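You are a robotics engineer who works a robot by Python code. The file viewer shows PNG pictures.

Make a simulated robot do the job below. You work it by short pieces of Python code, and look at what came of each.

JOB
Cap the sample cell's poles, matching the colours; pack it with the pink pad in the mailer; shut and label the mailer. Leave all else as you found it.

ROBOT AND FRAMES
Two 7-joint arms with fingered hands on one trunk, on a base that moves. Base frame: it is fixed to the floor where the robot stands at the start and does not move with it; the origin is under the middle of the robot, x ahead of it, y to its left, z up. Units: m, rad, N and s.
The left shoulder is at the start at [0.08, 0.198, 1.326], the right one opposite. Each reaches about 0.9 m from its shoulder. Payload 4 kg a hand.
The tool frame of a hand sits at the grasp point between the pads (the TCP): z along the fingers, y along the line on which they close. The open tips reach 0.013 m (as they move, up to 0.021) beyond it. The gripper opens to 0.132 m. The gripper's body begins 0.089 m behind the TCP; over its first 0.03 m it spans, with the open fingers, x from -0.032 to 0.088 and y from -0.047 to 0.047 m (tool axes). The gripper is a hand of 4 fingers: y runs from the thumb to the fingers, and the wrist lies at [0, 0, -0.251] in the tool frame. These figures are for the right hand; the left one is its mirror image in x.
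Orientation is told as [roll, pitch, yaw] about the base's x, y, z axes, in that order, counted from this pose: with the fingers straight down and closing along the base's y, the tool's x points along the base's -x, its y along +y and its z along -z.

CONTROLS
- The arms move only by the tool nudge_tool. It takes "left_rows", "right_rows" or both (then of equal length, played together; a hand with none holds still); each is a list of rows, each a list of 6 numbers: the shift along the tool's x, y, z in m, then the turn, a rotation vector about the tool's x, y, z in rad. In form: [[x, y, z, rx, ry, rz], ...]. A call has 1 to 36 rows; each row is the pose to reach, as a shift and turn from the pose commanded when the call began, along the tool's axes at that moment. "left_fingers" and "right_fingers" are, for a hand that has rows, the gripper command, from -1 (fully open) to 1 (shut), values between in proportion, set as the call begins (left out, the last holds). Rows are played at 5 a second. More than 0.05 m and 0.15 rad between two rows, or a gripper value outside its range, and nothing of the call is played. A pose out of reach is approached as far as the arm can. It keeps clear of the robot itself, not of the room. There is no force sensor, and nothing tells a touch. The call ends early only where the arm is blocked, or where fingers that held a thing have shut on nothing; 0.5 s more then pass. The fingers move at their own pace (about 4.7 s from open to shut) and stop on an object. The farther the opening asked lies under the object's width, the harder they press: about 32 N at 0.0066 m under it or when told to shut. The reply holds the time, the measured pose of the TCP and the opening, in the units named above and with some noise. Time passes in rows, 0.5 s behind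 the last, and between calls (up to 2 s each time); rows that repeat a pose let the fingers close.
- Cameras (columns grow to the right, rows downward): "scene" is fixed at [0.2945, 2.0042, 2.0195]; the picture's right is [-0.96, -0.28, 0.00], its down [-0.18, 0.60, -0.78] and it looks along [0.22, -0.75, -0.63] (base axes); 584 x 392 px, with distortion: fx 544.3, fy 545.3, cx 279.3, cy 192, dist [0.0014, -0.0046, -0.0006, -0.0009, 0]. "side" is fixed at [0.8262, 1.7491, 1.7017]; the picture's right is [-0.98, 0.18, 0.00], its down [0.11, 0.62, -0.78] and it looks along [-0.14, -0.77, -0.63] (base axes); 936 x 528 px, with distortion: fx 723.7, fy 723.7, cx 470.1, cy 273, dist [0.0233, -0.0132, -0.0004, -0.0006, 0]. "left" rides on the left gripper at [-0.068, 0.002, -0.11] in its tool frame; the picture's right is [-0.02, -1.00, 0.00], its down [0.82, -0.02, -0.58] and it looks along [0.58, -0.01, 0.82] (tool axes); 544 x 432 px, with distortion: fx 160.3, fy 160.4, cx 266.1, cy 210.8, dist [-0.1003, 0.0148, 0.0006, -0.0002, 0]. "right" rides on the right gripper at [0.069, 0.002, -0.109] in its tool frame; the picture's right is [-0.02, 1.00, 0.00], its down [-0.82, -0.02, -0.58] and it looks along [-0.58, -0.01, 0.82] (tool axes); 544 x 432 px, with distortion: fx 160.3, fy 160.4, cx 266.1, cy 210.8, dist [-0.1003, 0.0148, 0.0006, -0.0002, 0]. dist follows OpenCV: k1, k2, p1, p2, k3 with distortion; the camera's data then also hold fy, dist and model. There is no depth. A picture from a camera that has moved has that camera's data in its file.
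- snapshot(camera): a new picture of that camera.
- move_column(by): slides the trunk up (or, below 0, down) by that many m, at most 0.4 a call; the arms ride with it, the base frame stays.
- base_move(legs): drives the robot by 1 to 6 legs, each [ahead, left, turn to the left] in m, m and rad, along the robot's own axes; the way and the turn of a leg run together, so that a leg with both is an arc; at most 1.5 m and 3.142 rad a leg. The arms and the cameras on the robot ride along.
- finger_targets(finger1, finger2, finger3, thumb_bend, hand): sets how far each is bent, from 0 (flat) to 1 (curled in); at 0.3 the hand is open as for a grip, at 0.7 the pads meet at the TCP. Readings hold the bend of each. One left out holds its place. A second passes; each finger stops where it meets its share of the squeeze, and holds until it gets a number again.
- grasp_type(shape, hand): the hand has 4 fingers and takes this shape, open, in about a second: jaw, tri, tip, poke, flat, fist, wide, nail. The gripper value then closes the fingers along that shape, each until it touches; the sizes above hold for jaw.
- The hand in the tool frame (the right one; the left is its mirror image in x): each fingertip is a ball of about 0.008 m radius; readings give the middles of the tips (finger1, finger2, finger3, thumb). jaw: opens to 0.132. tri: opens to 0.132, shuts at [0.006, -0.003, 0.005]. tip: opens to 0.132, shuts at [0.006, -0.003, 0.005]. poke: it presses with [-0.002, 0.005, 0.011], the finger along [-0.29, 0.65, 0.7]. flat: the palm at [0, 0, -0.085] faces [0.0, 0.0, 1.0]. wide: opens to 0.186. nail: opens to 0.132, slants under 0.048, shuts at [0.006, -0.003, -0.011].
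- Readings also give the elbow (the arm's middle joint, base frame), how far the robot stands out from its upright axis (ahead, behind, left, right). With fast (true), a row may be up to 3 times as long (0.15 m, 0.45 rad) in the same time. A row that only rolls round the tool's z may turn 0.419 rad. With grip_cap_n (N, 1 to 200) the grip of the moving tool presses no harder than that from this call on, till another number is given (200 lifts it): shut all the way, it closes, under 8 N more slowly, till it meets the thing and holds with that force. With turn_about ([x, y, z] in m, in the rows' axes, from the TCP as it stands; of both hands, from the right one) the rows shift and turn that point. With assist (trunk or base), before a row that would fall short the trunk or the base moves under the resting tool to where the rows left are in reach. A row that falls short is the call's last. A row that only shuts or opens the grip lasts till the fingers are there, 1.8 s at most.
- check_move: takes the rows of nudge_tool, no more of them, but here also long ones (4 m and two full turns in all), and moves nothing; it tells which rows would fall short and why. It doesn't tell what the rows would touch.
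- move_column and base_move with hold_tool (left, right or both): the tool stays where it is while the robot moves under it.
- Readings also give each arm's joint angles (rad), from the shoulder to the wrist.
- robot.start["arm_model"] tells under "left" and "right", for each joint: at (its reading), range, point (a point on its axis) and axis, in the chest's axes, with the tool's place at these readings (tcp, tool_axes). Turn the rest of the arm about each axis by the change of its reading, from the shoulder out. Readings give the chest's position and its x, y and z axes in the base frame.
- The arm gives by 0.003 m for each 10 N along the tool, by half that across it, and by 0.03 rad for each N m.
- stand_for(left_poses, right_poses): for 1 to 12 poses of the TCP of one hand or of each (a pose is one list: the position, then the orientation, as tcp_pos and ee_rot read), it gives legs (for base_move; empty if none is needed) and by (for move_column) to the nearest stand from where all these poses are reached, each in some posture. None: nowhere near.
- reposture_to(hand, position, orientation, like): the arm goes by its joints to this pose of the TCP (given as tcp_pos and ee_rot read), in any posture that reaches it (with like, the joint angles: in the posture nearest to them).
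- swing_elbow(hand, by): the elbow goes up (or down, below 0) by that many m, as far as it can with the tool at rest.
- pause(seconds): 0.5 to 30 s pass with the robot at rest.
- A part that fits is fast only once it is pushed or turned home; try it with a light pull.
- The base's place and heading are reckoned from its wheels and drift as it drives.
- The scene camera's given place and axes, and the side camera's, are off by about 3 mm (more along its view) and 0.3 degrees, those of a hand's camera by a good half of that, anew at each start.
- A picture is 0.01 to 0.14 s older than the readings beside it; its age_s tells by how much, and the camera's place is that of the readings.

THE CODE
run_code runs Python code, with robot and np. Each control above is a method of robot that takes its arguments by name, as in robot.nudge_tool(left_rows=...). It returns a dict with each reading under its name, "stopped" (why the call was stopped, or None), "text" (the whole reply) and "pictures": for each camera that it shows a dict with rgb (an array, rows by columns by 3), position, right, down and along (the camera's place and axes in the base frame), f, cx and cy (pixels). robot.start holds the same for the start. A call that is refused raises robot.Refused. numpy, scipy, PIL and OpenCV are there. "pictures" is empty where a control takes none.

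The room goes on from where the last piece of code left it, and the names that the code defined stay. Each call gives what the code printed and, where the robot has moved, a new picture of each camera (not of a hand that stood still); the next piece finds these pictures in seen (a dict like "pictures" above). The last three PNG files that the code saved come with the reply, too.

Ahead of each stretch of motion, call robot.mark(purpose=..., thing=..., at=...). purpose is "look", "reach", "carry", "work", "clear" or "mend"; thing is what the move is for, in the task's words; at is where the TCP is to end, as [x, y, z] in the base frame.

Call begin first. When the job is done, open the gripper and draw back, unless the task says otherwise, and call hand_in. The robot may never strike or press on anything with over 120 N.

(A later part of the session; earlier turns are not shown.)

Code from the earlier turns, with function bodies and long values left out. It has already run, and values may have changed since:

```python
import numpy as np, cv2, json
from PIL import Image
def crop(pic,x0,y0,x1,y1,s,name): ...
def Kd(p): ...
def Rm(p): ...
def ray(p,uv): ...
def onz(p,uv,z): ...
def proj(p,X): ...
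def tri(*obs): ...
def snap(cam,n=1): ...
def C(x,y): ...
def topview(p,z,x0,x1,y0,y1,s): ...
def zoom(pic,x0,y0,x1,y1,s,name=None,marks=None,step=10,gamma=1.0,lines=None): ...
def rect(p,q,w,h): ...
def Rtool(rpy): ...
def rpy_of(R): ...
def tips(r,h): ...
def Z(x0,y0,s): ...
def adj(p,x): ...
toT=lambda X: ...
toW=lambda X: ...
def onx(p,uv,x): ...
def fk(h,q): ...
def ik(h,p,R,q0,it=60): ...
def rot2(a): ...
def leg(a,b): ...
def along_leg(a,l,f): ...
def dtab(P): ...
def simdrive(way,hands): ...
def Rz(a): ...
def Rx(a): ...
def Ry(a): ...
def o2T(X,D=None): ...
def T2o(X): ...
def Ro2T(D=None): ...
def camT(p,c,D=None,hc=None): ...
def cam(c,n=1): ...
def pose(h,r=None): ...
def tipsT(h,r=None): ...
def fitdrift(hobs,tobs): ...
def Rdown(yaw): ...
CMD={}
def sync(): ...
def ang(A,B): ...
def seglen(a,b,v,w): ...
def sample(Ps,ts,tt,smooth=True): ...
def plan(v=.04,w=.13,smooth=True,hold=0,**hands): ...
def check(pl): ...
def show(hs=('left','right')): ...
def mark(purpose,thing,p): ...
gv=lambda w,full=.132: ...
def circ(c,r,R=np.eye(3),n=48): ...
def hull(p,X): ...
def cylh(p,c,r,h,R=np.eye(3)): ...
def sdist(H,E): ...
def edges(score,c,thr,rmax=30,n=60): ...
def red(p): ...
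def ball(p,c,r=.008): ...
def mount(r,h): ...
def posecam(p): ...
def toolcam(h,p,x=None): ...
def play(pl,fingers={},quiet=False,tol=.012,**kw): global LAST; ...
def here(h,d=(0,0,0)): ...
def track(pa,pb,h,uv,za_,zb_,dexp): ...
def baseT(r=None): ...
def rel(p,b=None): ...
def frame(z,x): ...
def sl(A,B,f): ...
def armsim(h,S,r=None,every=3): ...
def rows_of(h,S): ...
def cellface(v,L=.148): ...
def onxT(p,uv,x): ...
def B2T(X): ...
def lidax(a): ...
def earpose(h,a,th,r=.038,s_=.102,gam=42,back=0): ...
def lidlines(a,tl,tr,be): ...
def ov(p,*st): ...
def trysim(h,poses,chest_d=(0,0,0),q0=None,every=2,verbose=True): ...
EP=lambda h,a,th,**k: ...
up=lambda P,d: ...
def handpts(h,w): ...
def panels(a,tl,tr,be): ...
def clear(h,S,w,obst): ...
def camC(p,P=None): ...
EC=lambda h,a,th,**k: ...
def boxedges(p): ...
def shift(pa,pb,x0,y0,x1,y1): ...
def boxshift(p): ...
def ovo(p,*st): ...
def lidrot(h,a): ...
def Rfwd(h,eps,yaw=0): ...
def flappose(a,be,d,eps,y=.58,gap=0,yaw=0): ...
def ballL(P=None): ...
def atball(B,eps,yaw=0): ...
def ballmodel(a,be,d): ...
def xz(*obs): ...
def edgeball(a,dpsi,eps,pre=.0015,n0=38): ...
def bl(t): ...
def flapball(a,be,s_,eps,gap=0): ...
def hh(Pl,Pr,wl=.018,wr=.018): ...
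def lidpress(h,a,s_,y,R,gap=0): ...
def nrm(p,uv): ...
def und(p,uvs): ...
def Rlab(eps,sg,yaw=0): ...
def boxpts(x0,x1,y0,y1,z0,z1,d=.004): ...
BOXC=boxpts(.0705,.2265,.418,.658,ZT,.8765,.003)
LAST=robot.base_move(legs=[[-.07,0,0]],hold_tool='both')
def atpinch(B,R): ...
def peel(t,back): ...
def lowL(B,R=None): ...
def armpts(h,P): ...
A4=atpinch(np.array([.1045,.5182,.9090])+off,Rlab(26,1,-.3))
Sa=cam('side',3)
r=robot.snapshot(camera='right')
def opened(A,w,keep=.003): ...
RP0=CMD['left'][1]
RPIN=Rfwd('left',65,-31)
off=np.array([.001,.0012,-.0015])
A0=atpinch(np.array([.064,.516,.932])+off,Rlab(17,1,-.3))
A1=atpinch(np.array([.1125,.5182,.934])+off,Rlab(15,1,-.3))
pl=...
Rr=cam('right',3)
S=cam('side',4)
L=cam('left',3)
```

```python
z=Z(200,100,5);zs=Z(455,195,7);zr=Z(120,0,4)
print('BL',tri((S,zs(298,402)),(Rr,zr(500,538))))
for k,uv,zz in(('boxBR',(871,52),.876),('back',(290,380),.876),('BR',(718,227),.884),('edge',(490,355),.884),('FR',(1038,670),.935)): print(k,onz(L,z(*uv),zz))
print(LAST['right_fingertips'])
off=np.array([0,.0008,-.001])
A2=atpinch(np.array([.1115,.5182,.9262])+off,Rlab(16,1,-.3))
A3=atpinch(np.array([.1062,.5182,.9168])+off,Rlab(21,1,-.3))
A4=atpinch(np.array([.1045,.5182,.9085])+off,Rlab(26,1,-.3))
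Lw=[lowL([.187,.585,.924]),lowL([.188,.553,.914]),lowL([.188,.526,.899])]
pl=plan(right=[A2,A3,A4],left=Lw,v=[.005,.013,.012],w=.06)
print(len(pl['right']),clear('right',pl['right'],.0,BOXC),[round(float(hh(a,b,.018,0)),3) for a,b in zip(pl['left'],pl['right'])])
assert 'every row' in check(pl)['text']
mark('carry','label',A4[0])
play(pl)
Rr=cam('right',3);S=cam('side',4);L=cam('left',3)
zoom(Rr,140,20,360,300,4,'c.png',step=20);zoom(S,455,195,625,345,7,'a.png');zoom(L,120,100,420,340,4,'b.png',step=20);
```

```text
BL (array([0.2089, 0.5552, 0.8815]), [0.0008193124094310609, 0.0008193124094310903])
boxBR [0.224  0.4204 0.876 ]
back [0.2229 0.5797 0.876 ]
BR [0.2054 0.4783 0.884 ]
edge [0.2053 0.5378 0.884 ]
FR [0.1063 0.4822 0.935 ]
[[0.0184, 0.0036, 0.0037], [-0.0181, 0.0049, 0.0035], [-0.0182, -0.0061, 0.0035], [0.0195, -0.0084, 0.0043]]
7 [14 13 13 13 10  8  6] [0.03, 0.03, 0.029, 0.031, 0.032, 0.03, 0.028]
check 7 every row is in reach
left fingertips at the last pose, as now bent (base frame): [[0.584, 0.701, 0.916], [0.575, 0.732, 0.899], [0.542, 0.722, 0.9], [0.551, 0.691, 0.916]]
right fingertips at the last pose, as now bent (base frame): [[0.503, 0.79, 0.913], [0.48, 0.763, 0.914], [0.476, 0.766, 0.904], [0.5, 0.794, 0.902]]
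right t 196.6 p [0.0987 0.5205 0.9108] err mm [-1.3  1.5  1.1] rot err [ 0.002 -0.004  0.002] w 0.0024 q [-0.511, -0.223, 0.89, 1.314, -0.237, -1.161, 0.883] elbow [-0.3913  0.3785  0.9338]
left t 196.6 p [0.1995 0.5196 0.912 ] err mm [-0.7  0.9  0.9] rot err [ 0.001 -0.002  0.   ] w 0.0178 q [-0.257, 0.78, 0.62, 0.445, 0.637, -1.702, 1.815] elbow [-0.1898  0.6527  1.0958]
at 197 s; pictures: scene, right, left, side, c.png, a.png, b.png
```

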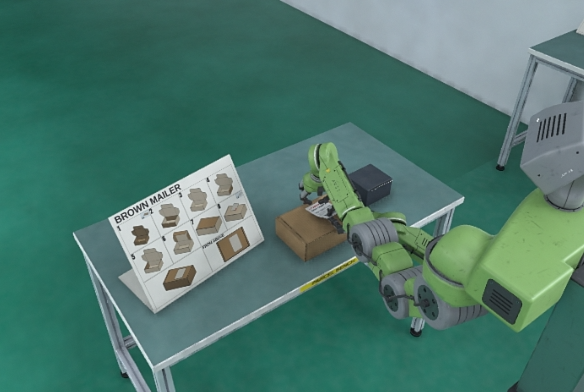

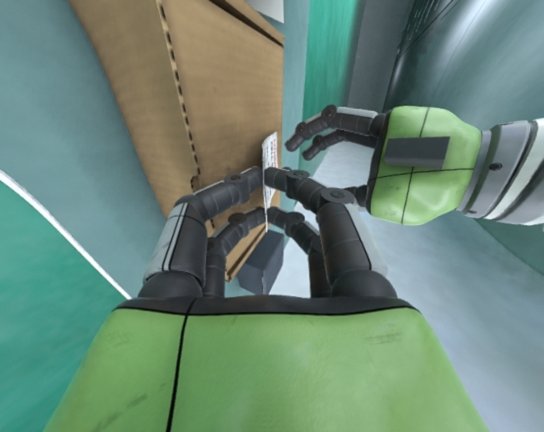

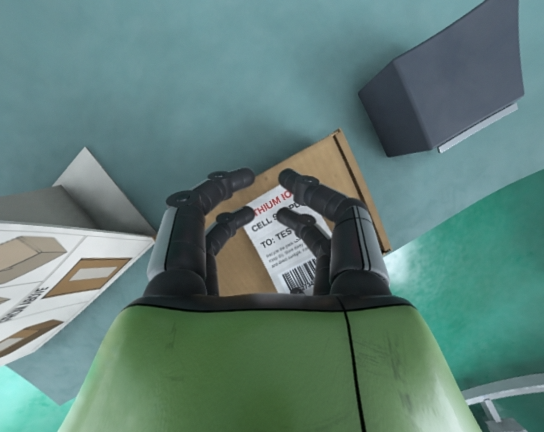

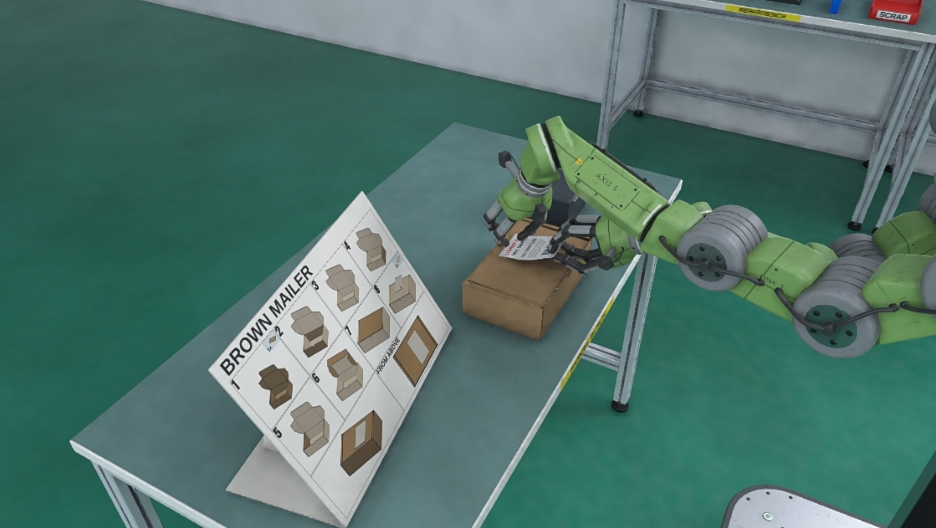

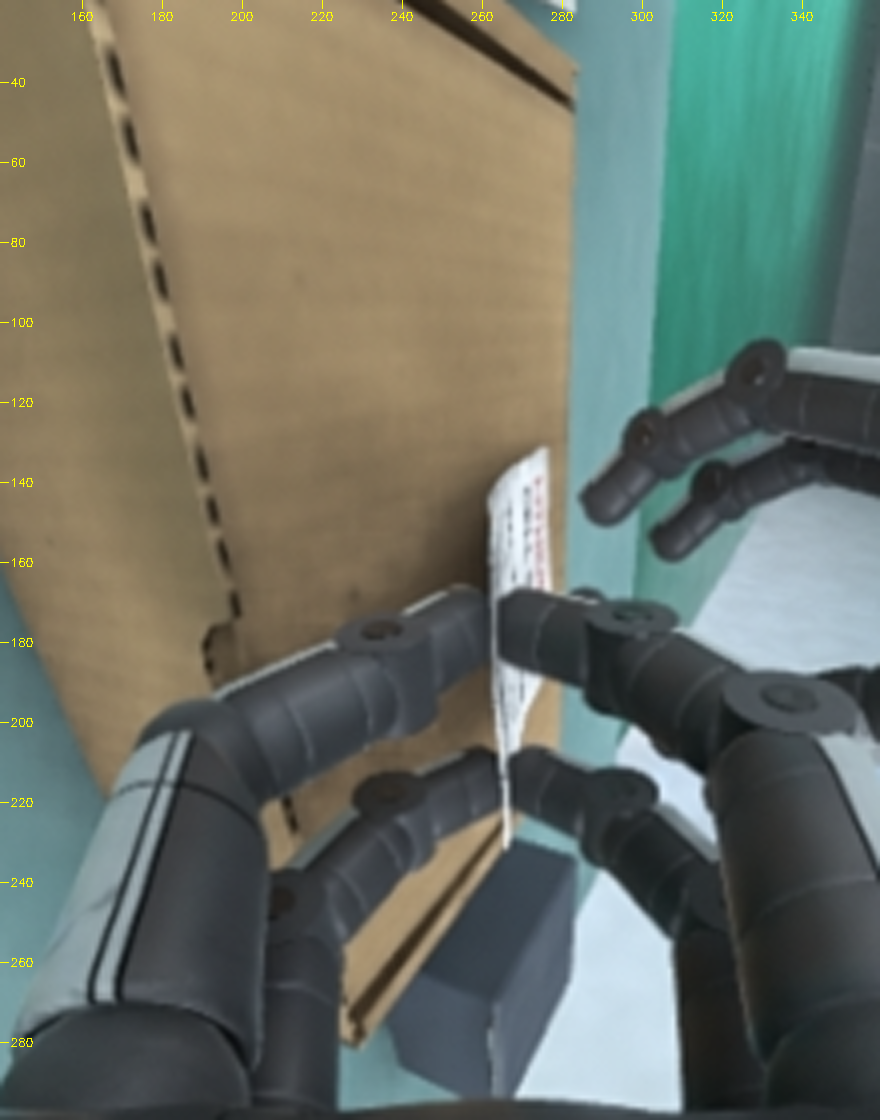

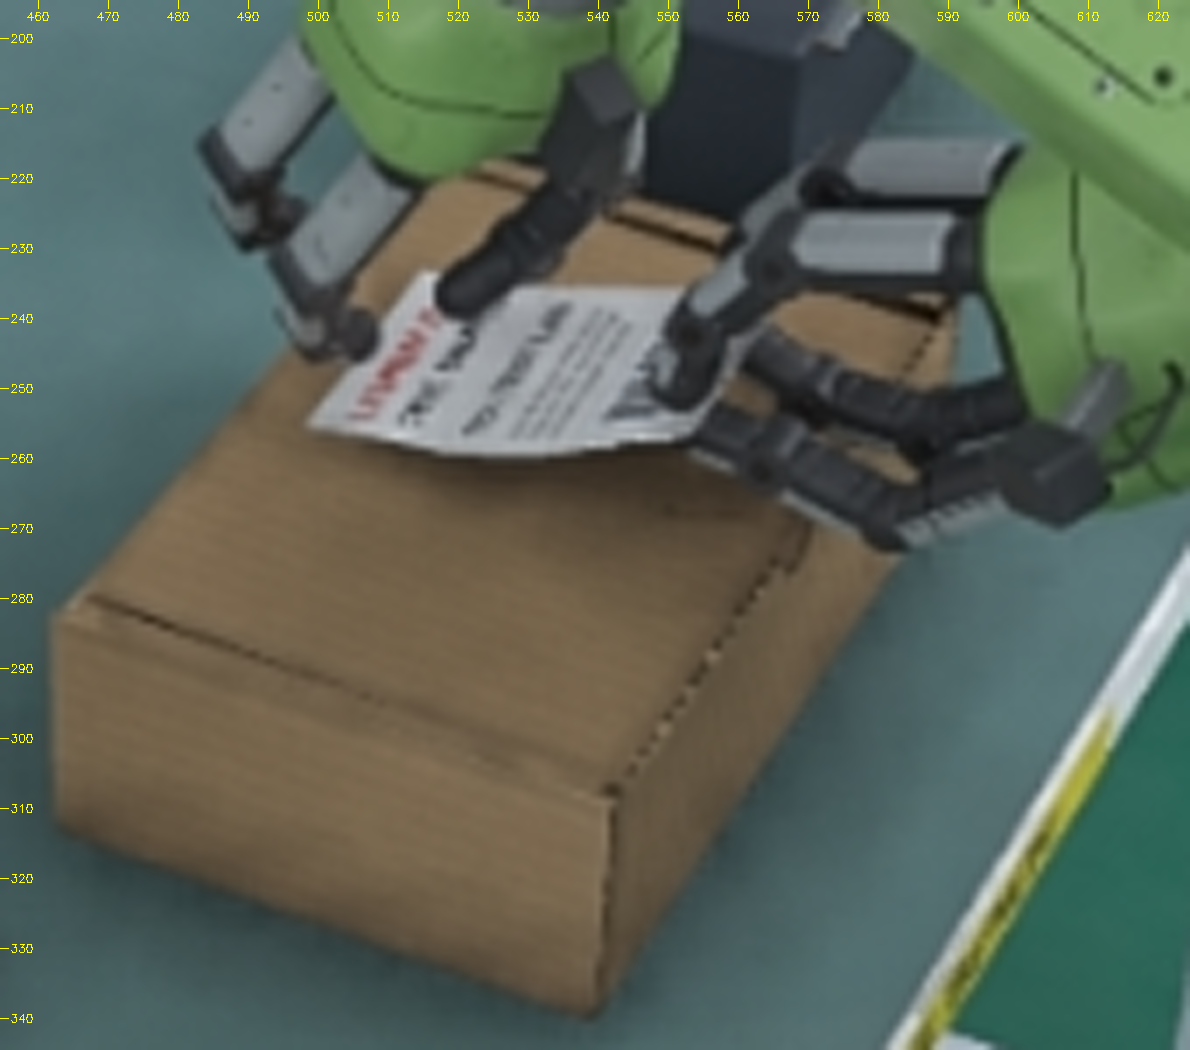

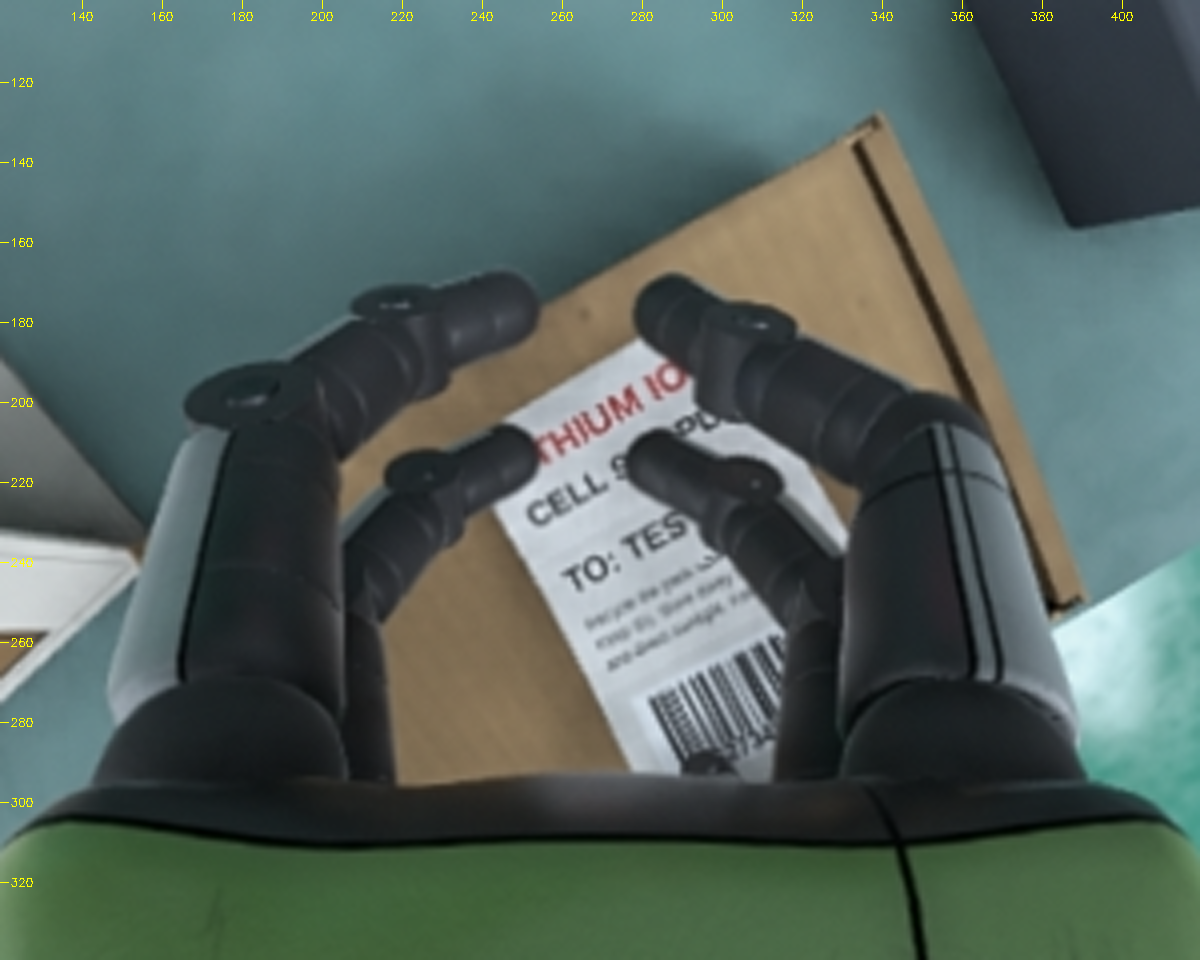

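```python
PIN=lowL([.187,.522,.8790])
OP=opened(A4,.022,keep=.0035);OP=(OP[0]+[-.003,0,0],OP[1])
print(hh(up(PIN,.005) if False else (PIN[0]+[0,0,.005],PIN[1]),OP,.018,.022),clear('right',[OP],.022,BOXC))
mark('work','label: press its far end on',PIN[0])
play({'left':[lowL([.1873,.523,.891]),lowL([.187,.522,.885]),lowL([.187,.522,.8815]),PIN,PIN,PIN]})
print(tipsT('left'))
Sa=cam('side',3);Ra=cam('right',2);La=cam('left',2)
mark('clear','label',OP[0])
Sq=[(A4[0]+(OP[0]-A4[0])*f,A4[1]) for f in(.1,.35,.7,1,1)]
play({'right':Sq},fingers={'right':gv(.022,.186)})
print(LAST['right_fingertips'])
Rr=cam('right',3);S=cam('side',4);L=cam('left',3)
Image.fromarray(np.hstack([zoom(p,200,100,330,260,5,step=20) for p in(Ra,Rr)])).save('c.png')
Image.fromarray(np.vstack([zoom(p,485,215,605,280,9) for p in(Sa,S)])).save('a.png');Image.fromarray(np.hstack([zoom(p,210,160,350,300,5,step=20) for p in(La,L)])).save('b.png')
```

```text
0.013430404172851847 [6]
left t 197.8 p [0.199  0.5158 0.898 ] err mm [-0.2  1.1  6.9] rot err [ 0.002 -0.005  0.002] w 0.0178 q [-0.264, 0.78, 0.588, 0.445, 0.614, -1.658, 1.799] elbow [-0.1939  0.6489  1.0883]
[[0.2231 0.5207 0.9015]
 [0.195  0.5375 0.8854]
 [0.1784 0.5084 0.886 ]
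 [0.2057 0.4913 0.9008]]
right t 200.1 p [0.098  0.5203 0.9184] err mm [-2.3  1.3  2. ] rot err [ 0.001 -0.006  0.002] w 0.0137 q [-0.51, -0.218, 0.901, 1.314, -0.225, -1.175, 0.874] elbow [-0.3855  0.38    0.9357]
[[0.0182, 0.0083, 0.0041], [-0.0171, 0.0078, 0.0037], [-0.0184, -0.0122, 0.0039], [0.0197, -0.015, 0.0042]]
at 200 s; pictures: scene, right, left, side, c.png, a.png, b.png
```

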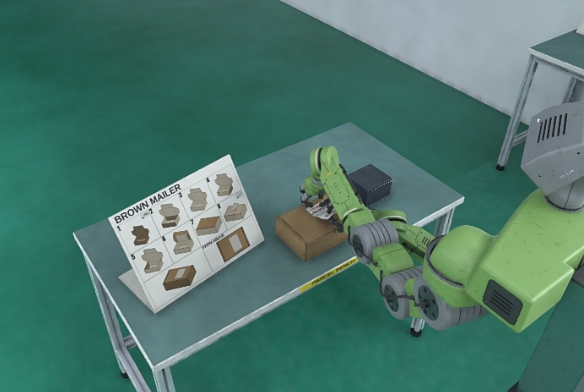

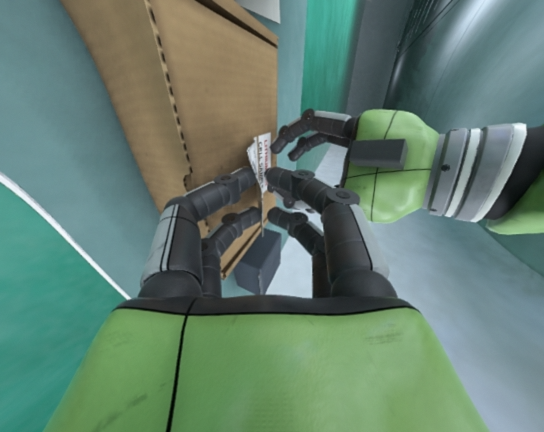

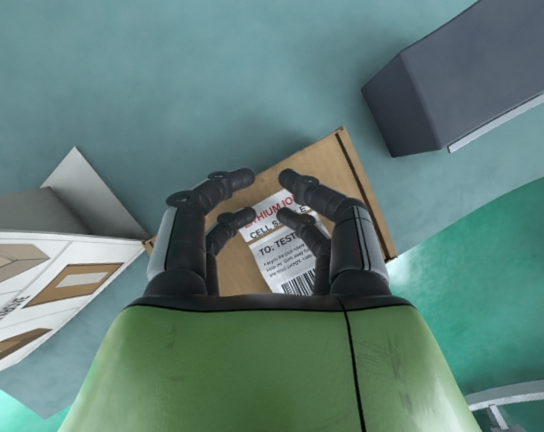

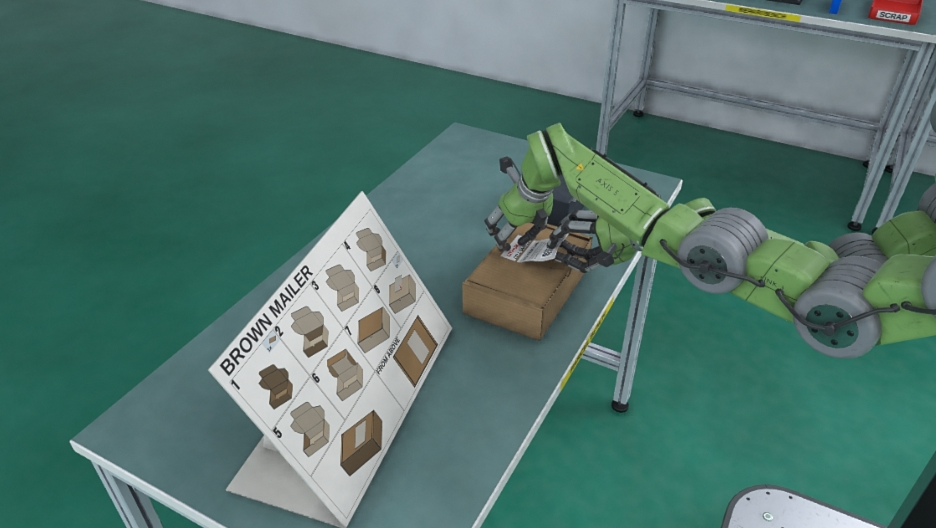

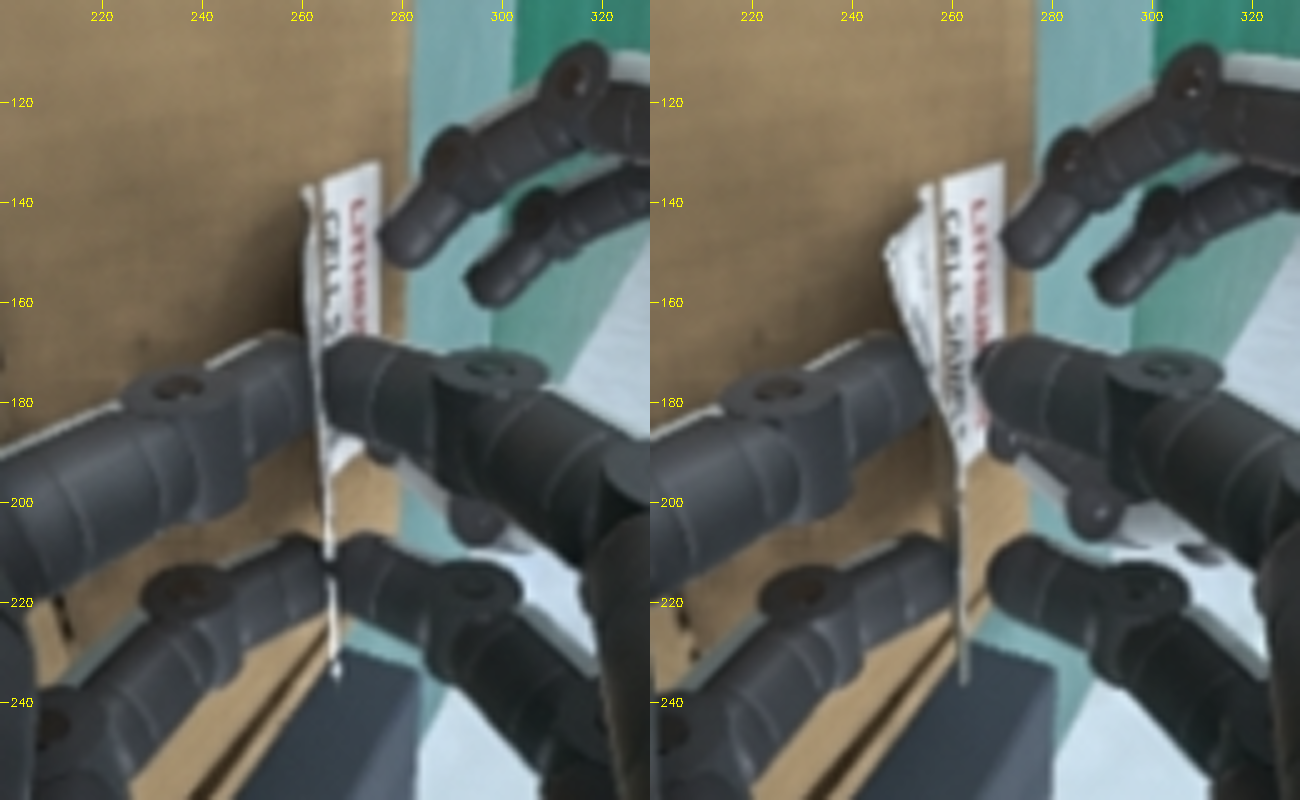

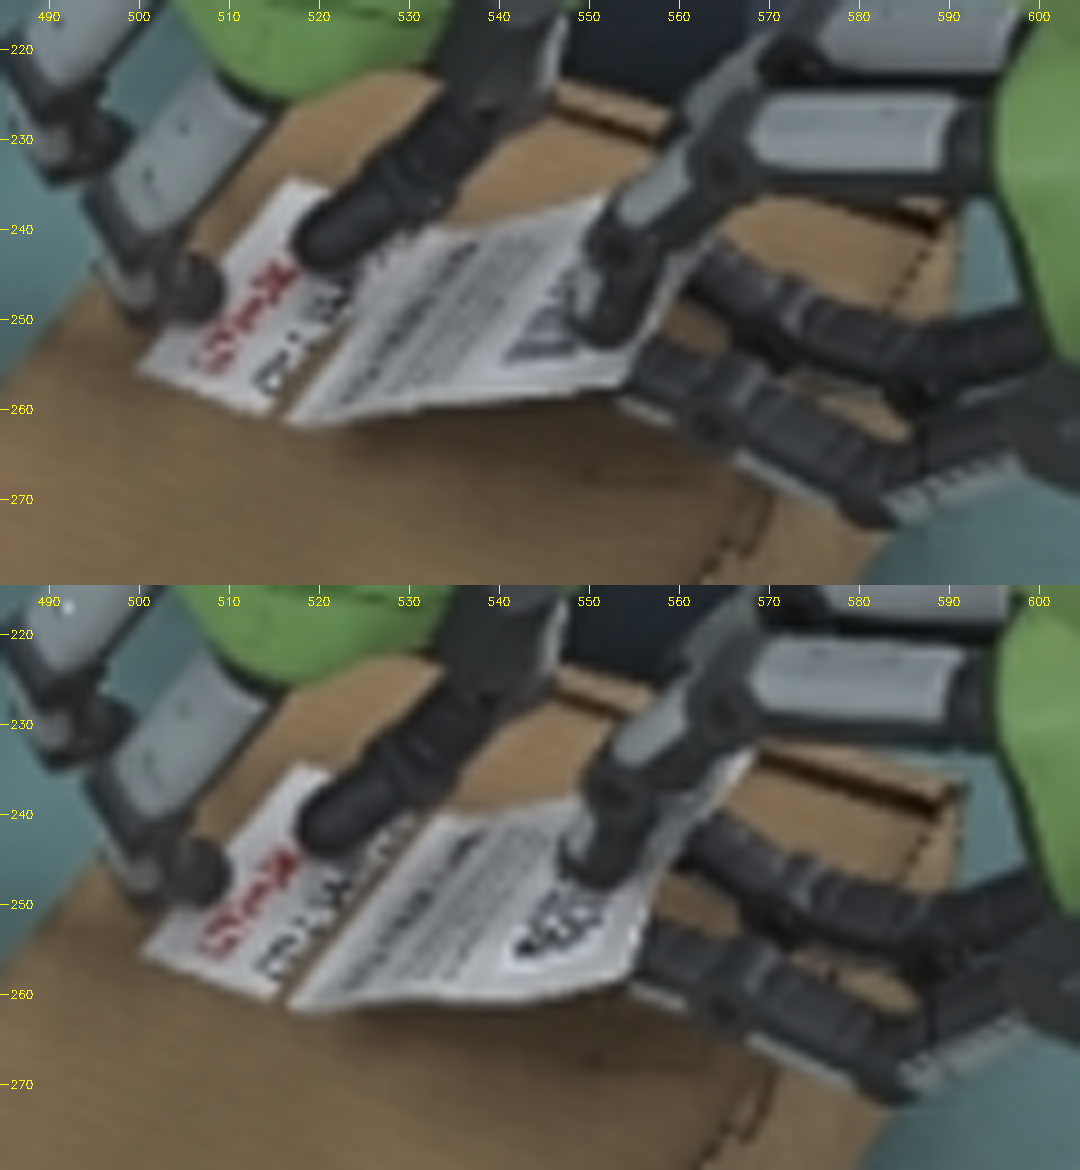

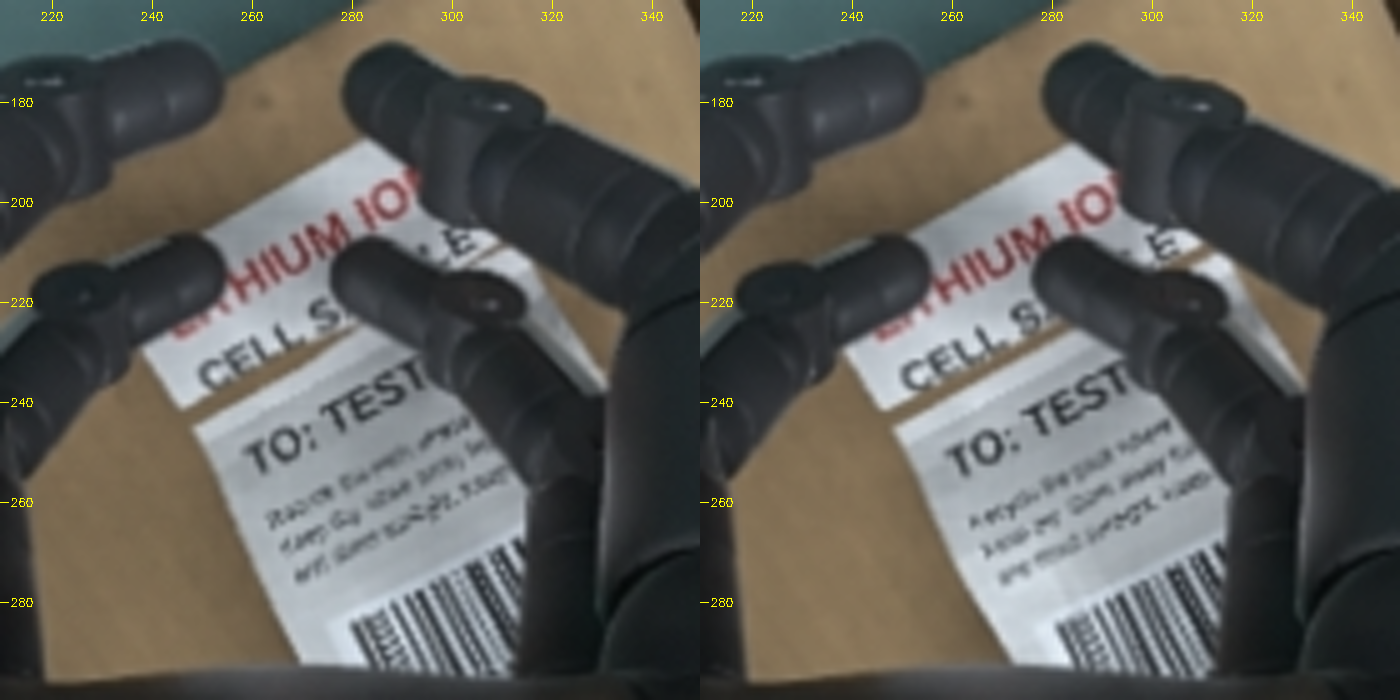

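```python
p,R=OP
play({'right':[(p+[0,0,.002],R)]*3},fingers={'right':gv(.022,.186)},grip_cap_n=30)
print(LAST['right_fingertips'])
Sa=cam('side',3);Ra=cam('right',2);La=cam('left',2)
if LAST['right_gripper_width']>.019:
    play({'right':[(p+[-.003,0,.002],R),(p+[-.007,0,.001],R)]})
Rr=cam('right',3);S=cam('side',4);L=cam('left',3)
def cmp():
    Image.fromarray(np.hstack([zoom(p,200,100,330,260,5,step=20) for p in(Ra,Rr)])).save('c.png')
    Image.fromarray(np.vstack([zoom(p,485,215,605,280,9) for p in(Sa,S)])).save('a.png');Image.fromarray(np.hstack([zoom(p,210,160,350,300,5,step=20) for p in(La,L)])).save('b.png')
cmp()
```

```text
right t 201.1 p [0.0985 0.5208 0.9191] err mm [-1.8  1.8  0.7] rot err [ 0.002 -0.006  0.004] w 0.0124 q [-0.508, -0.218, 0.904, 1.316, -0.22, -1.18, 0.873] elbow [-0.3863  0.3787  0.9362]
[[0.0184, 0.0102, 0.0037], [-0.0178, 0.0099, 0.0053], [-0.0174, -0.0146, 0.0049], [0.0196, -0.0153, 0.005]]
at 201 s; pictures: scene, side, c.png, a.png, b.png
```

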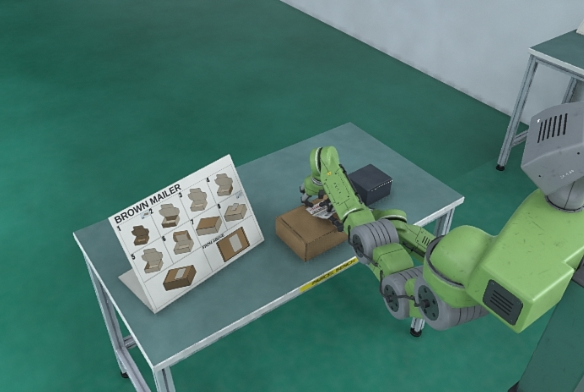

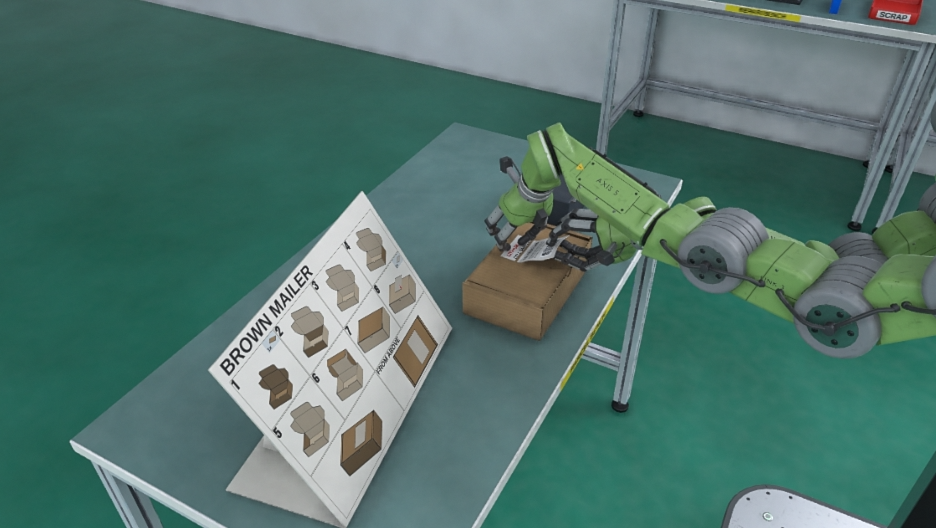

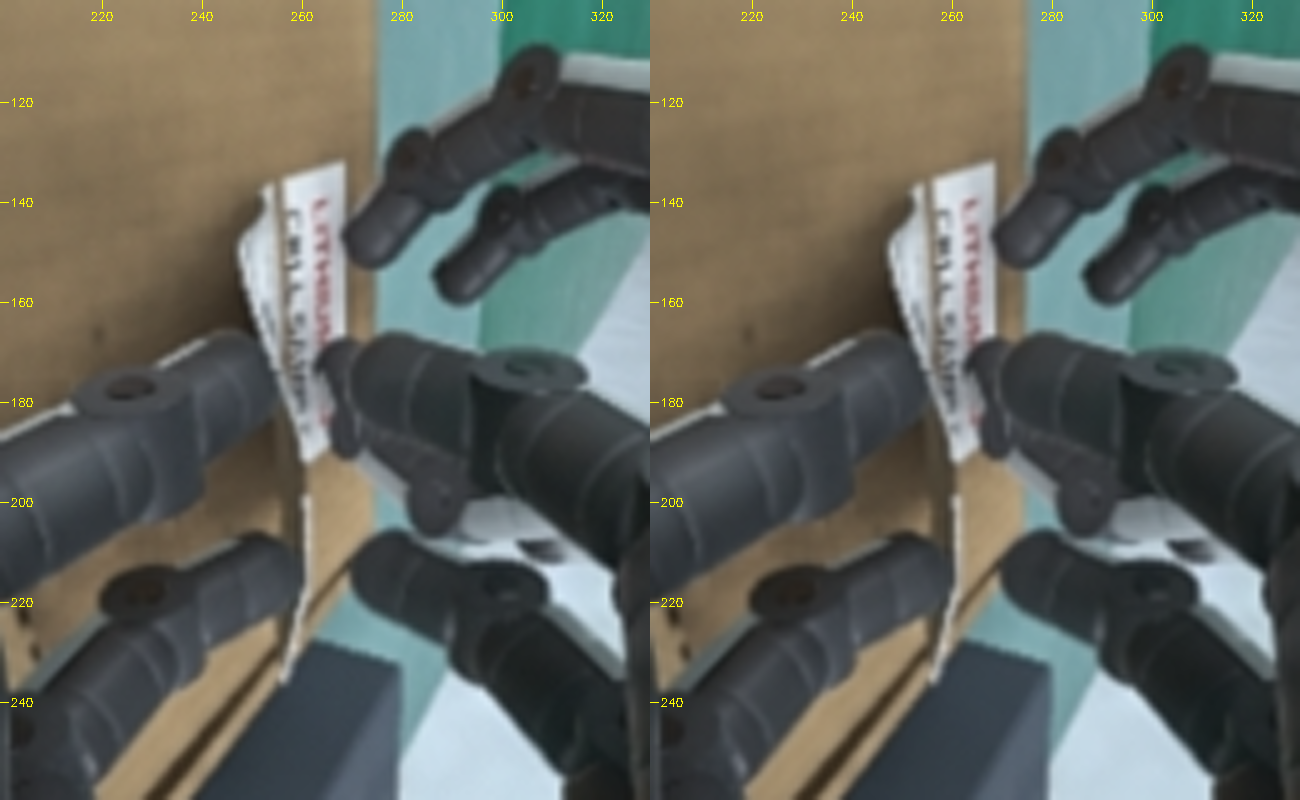

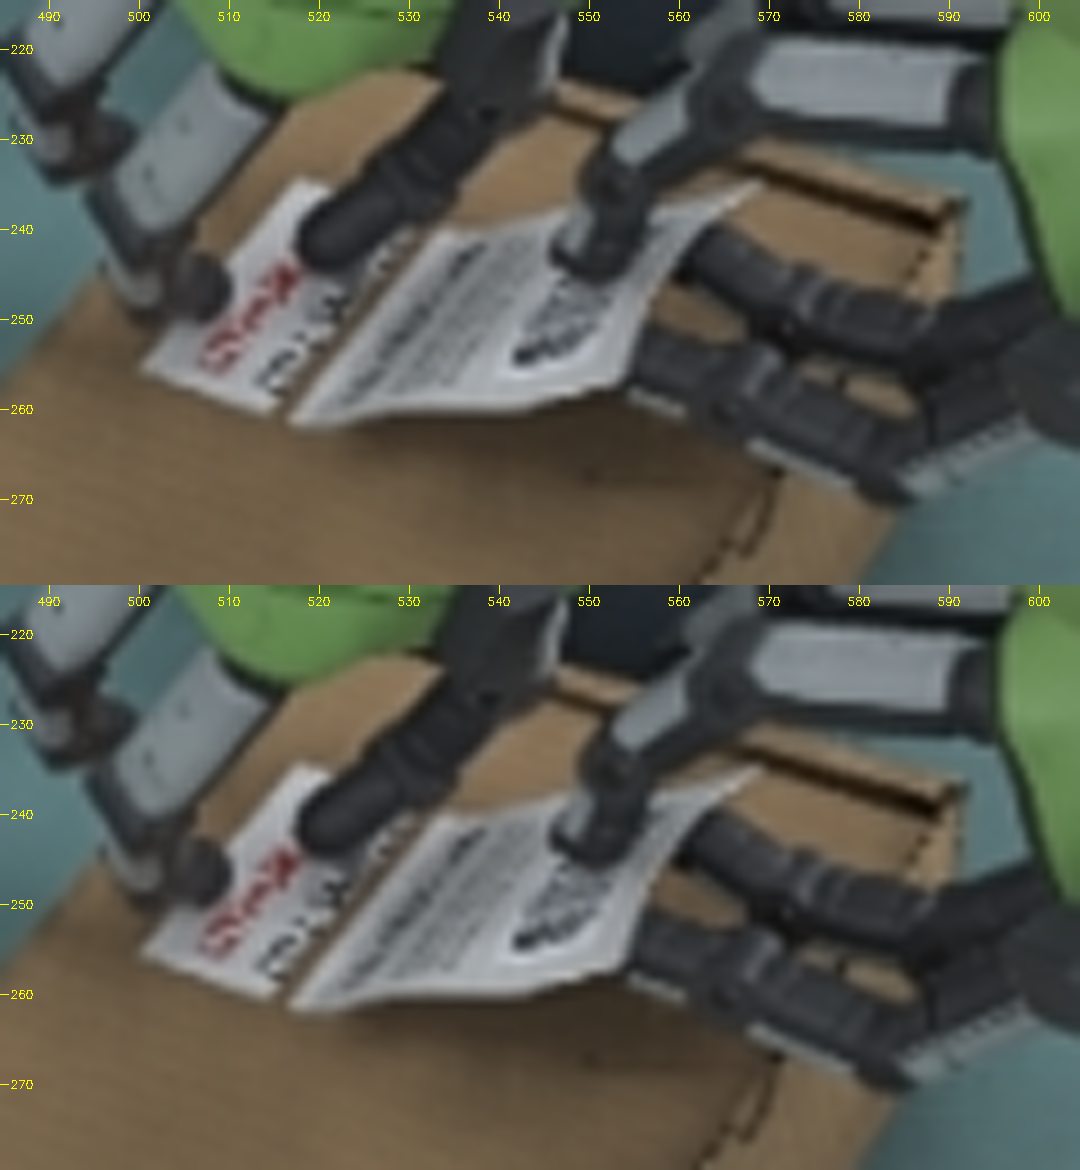

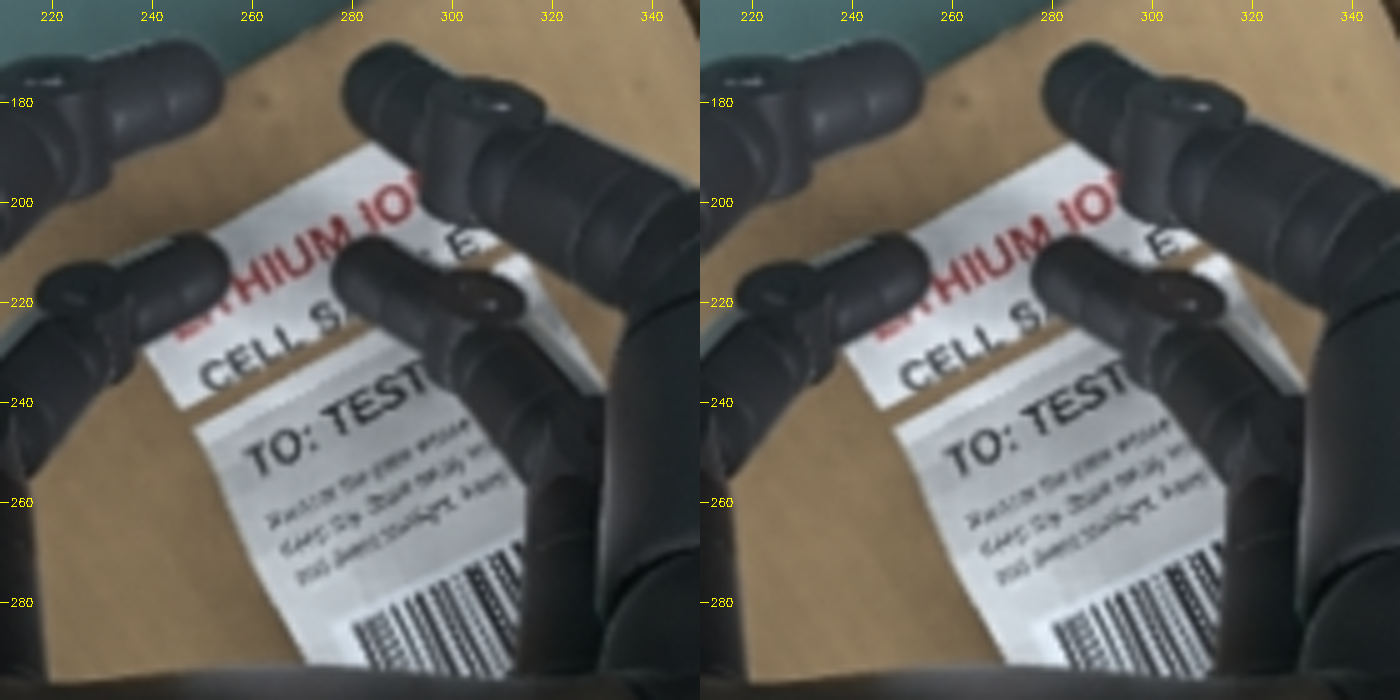

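```python
play({'right':[(p+[-.002,0,.003],R),(p+[-.0045,0,.003],R),(p+[-.007,0,.003],R)]})
print(LAST['right_fingertips'])
Rr=cam('right',3);S=cam('side',4);L=cam('left',3);cmp()
```

```text
right t 202.7 p [0.0925 0.5209 0.9212] err mm [-0.8  1.9  1.8] rot err [ 0.001 -0.004  0.002] w 0.0231 q [-0.517, -0.239, 0.913, 1.335, -0.222, -1.192, 0.88] elbow [-0.3907  0.3776  0.9329]
[[0.0177, 0.0188, 0.0058], [-0.0188, 0.0188, 0.0044], [-0.0178, -0.0183, 0.0052], [0.018, -0.019, 0.0048]]
at 203 s; pictures: scene, right, side, c.png, a.png, b.png
```

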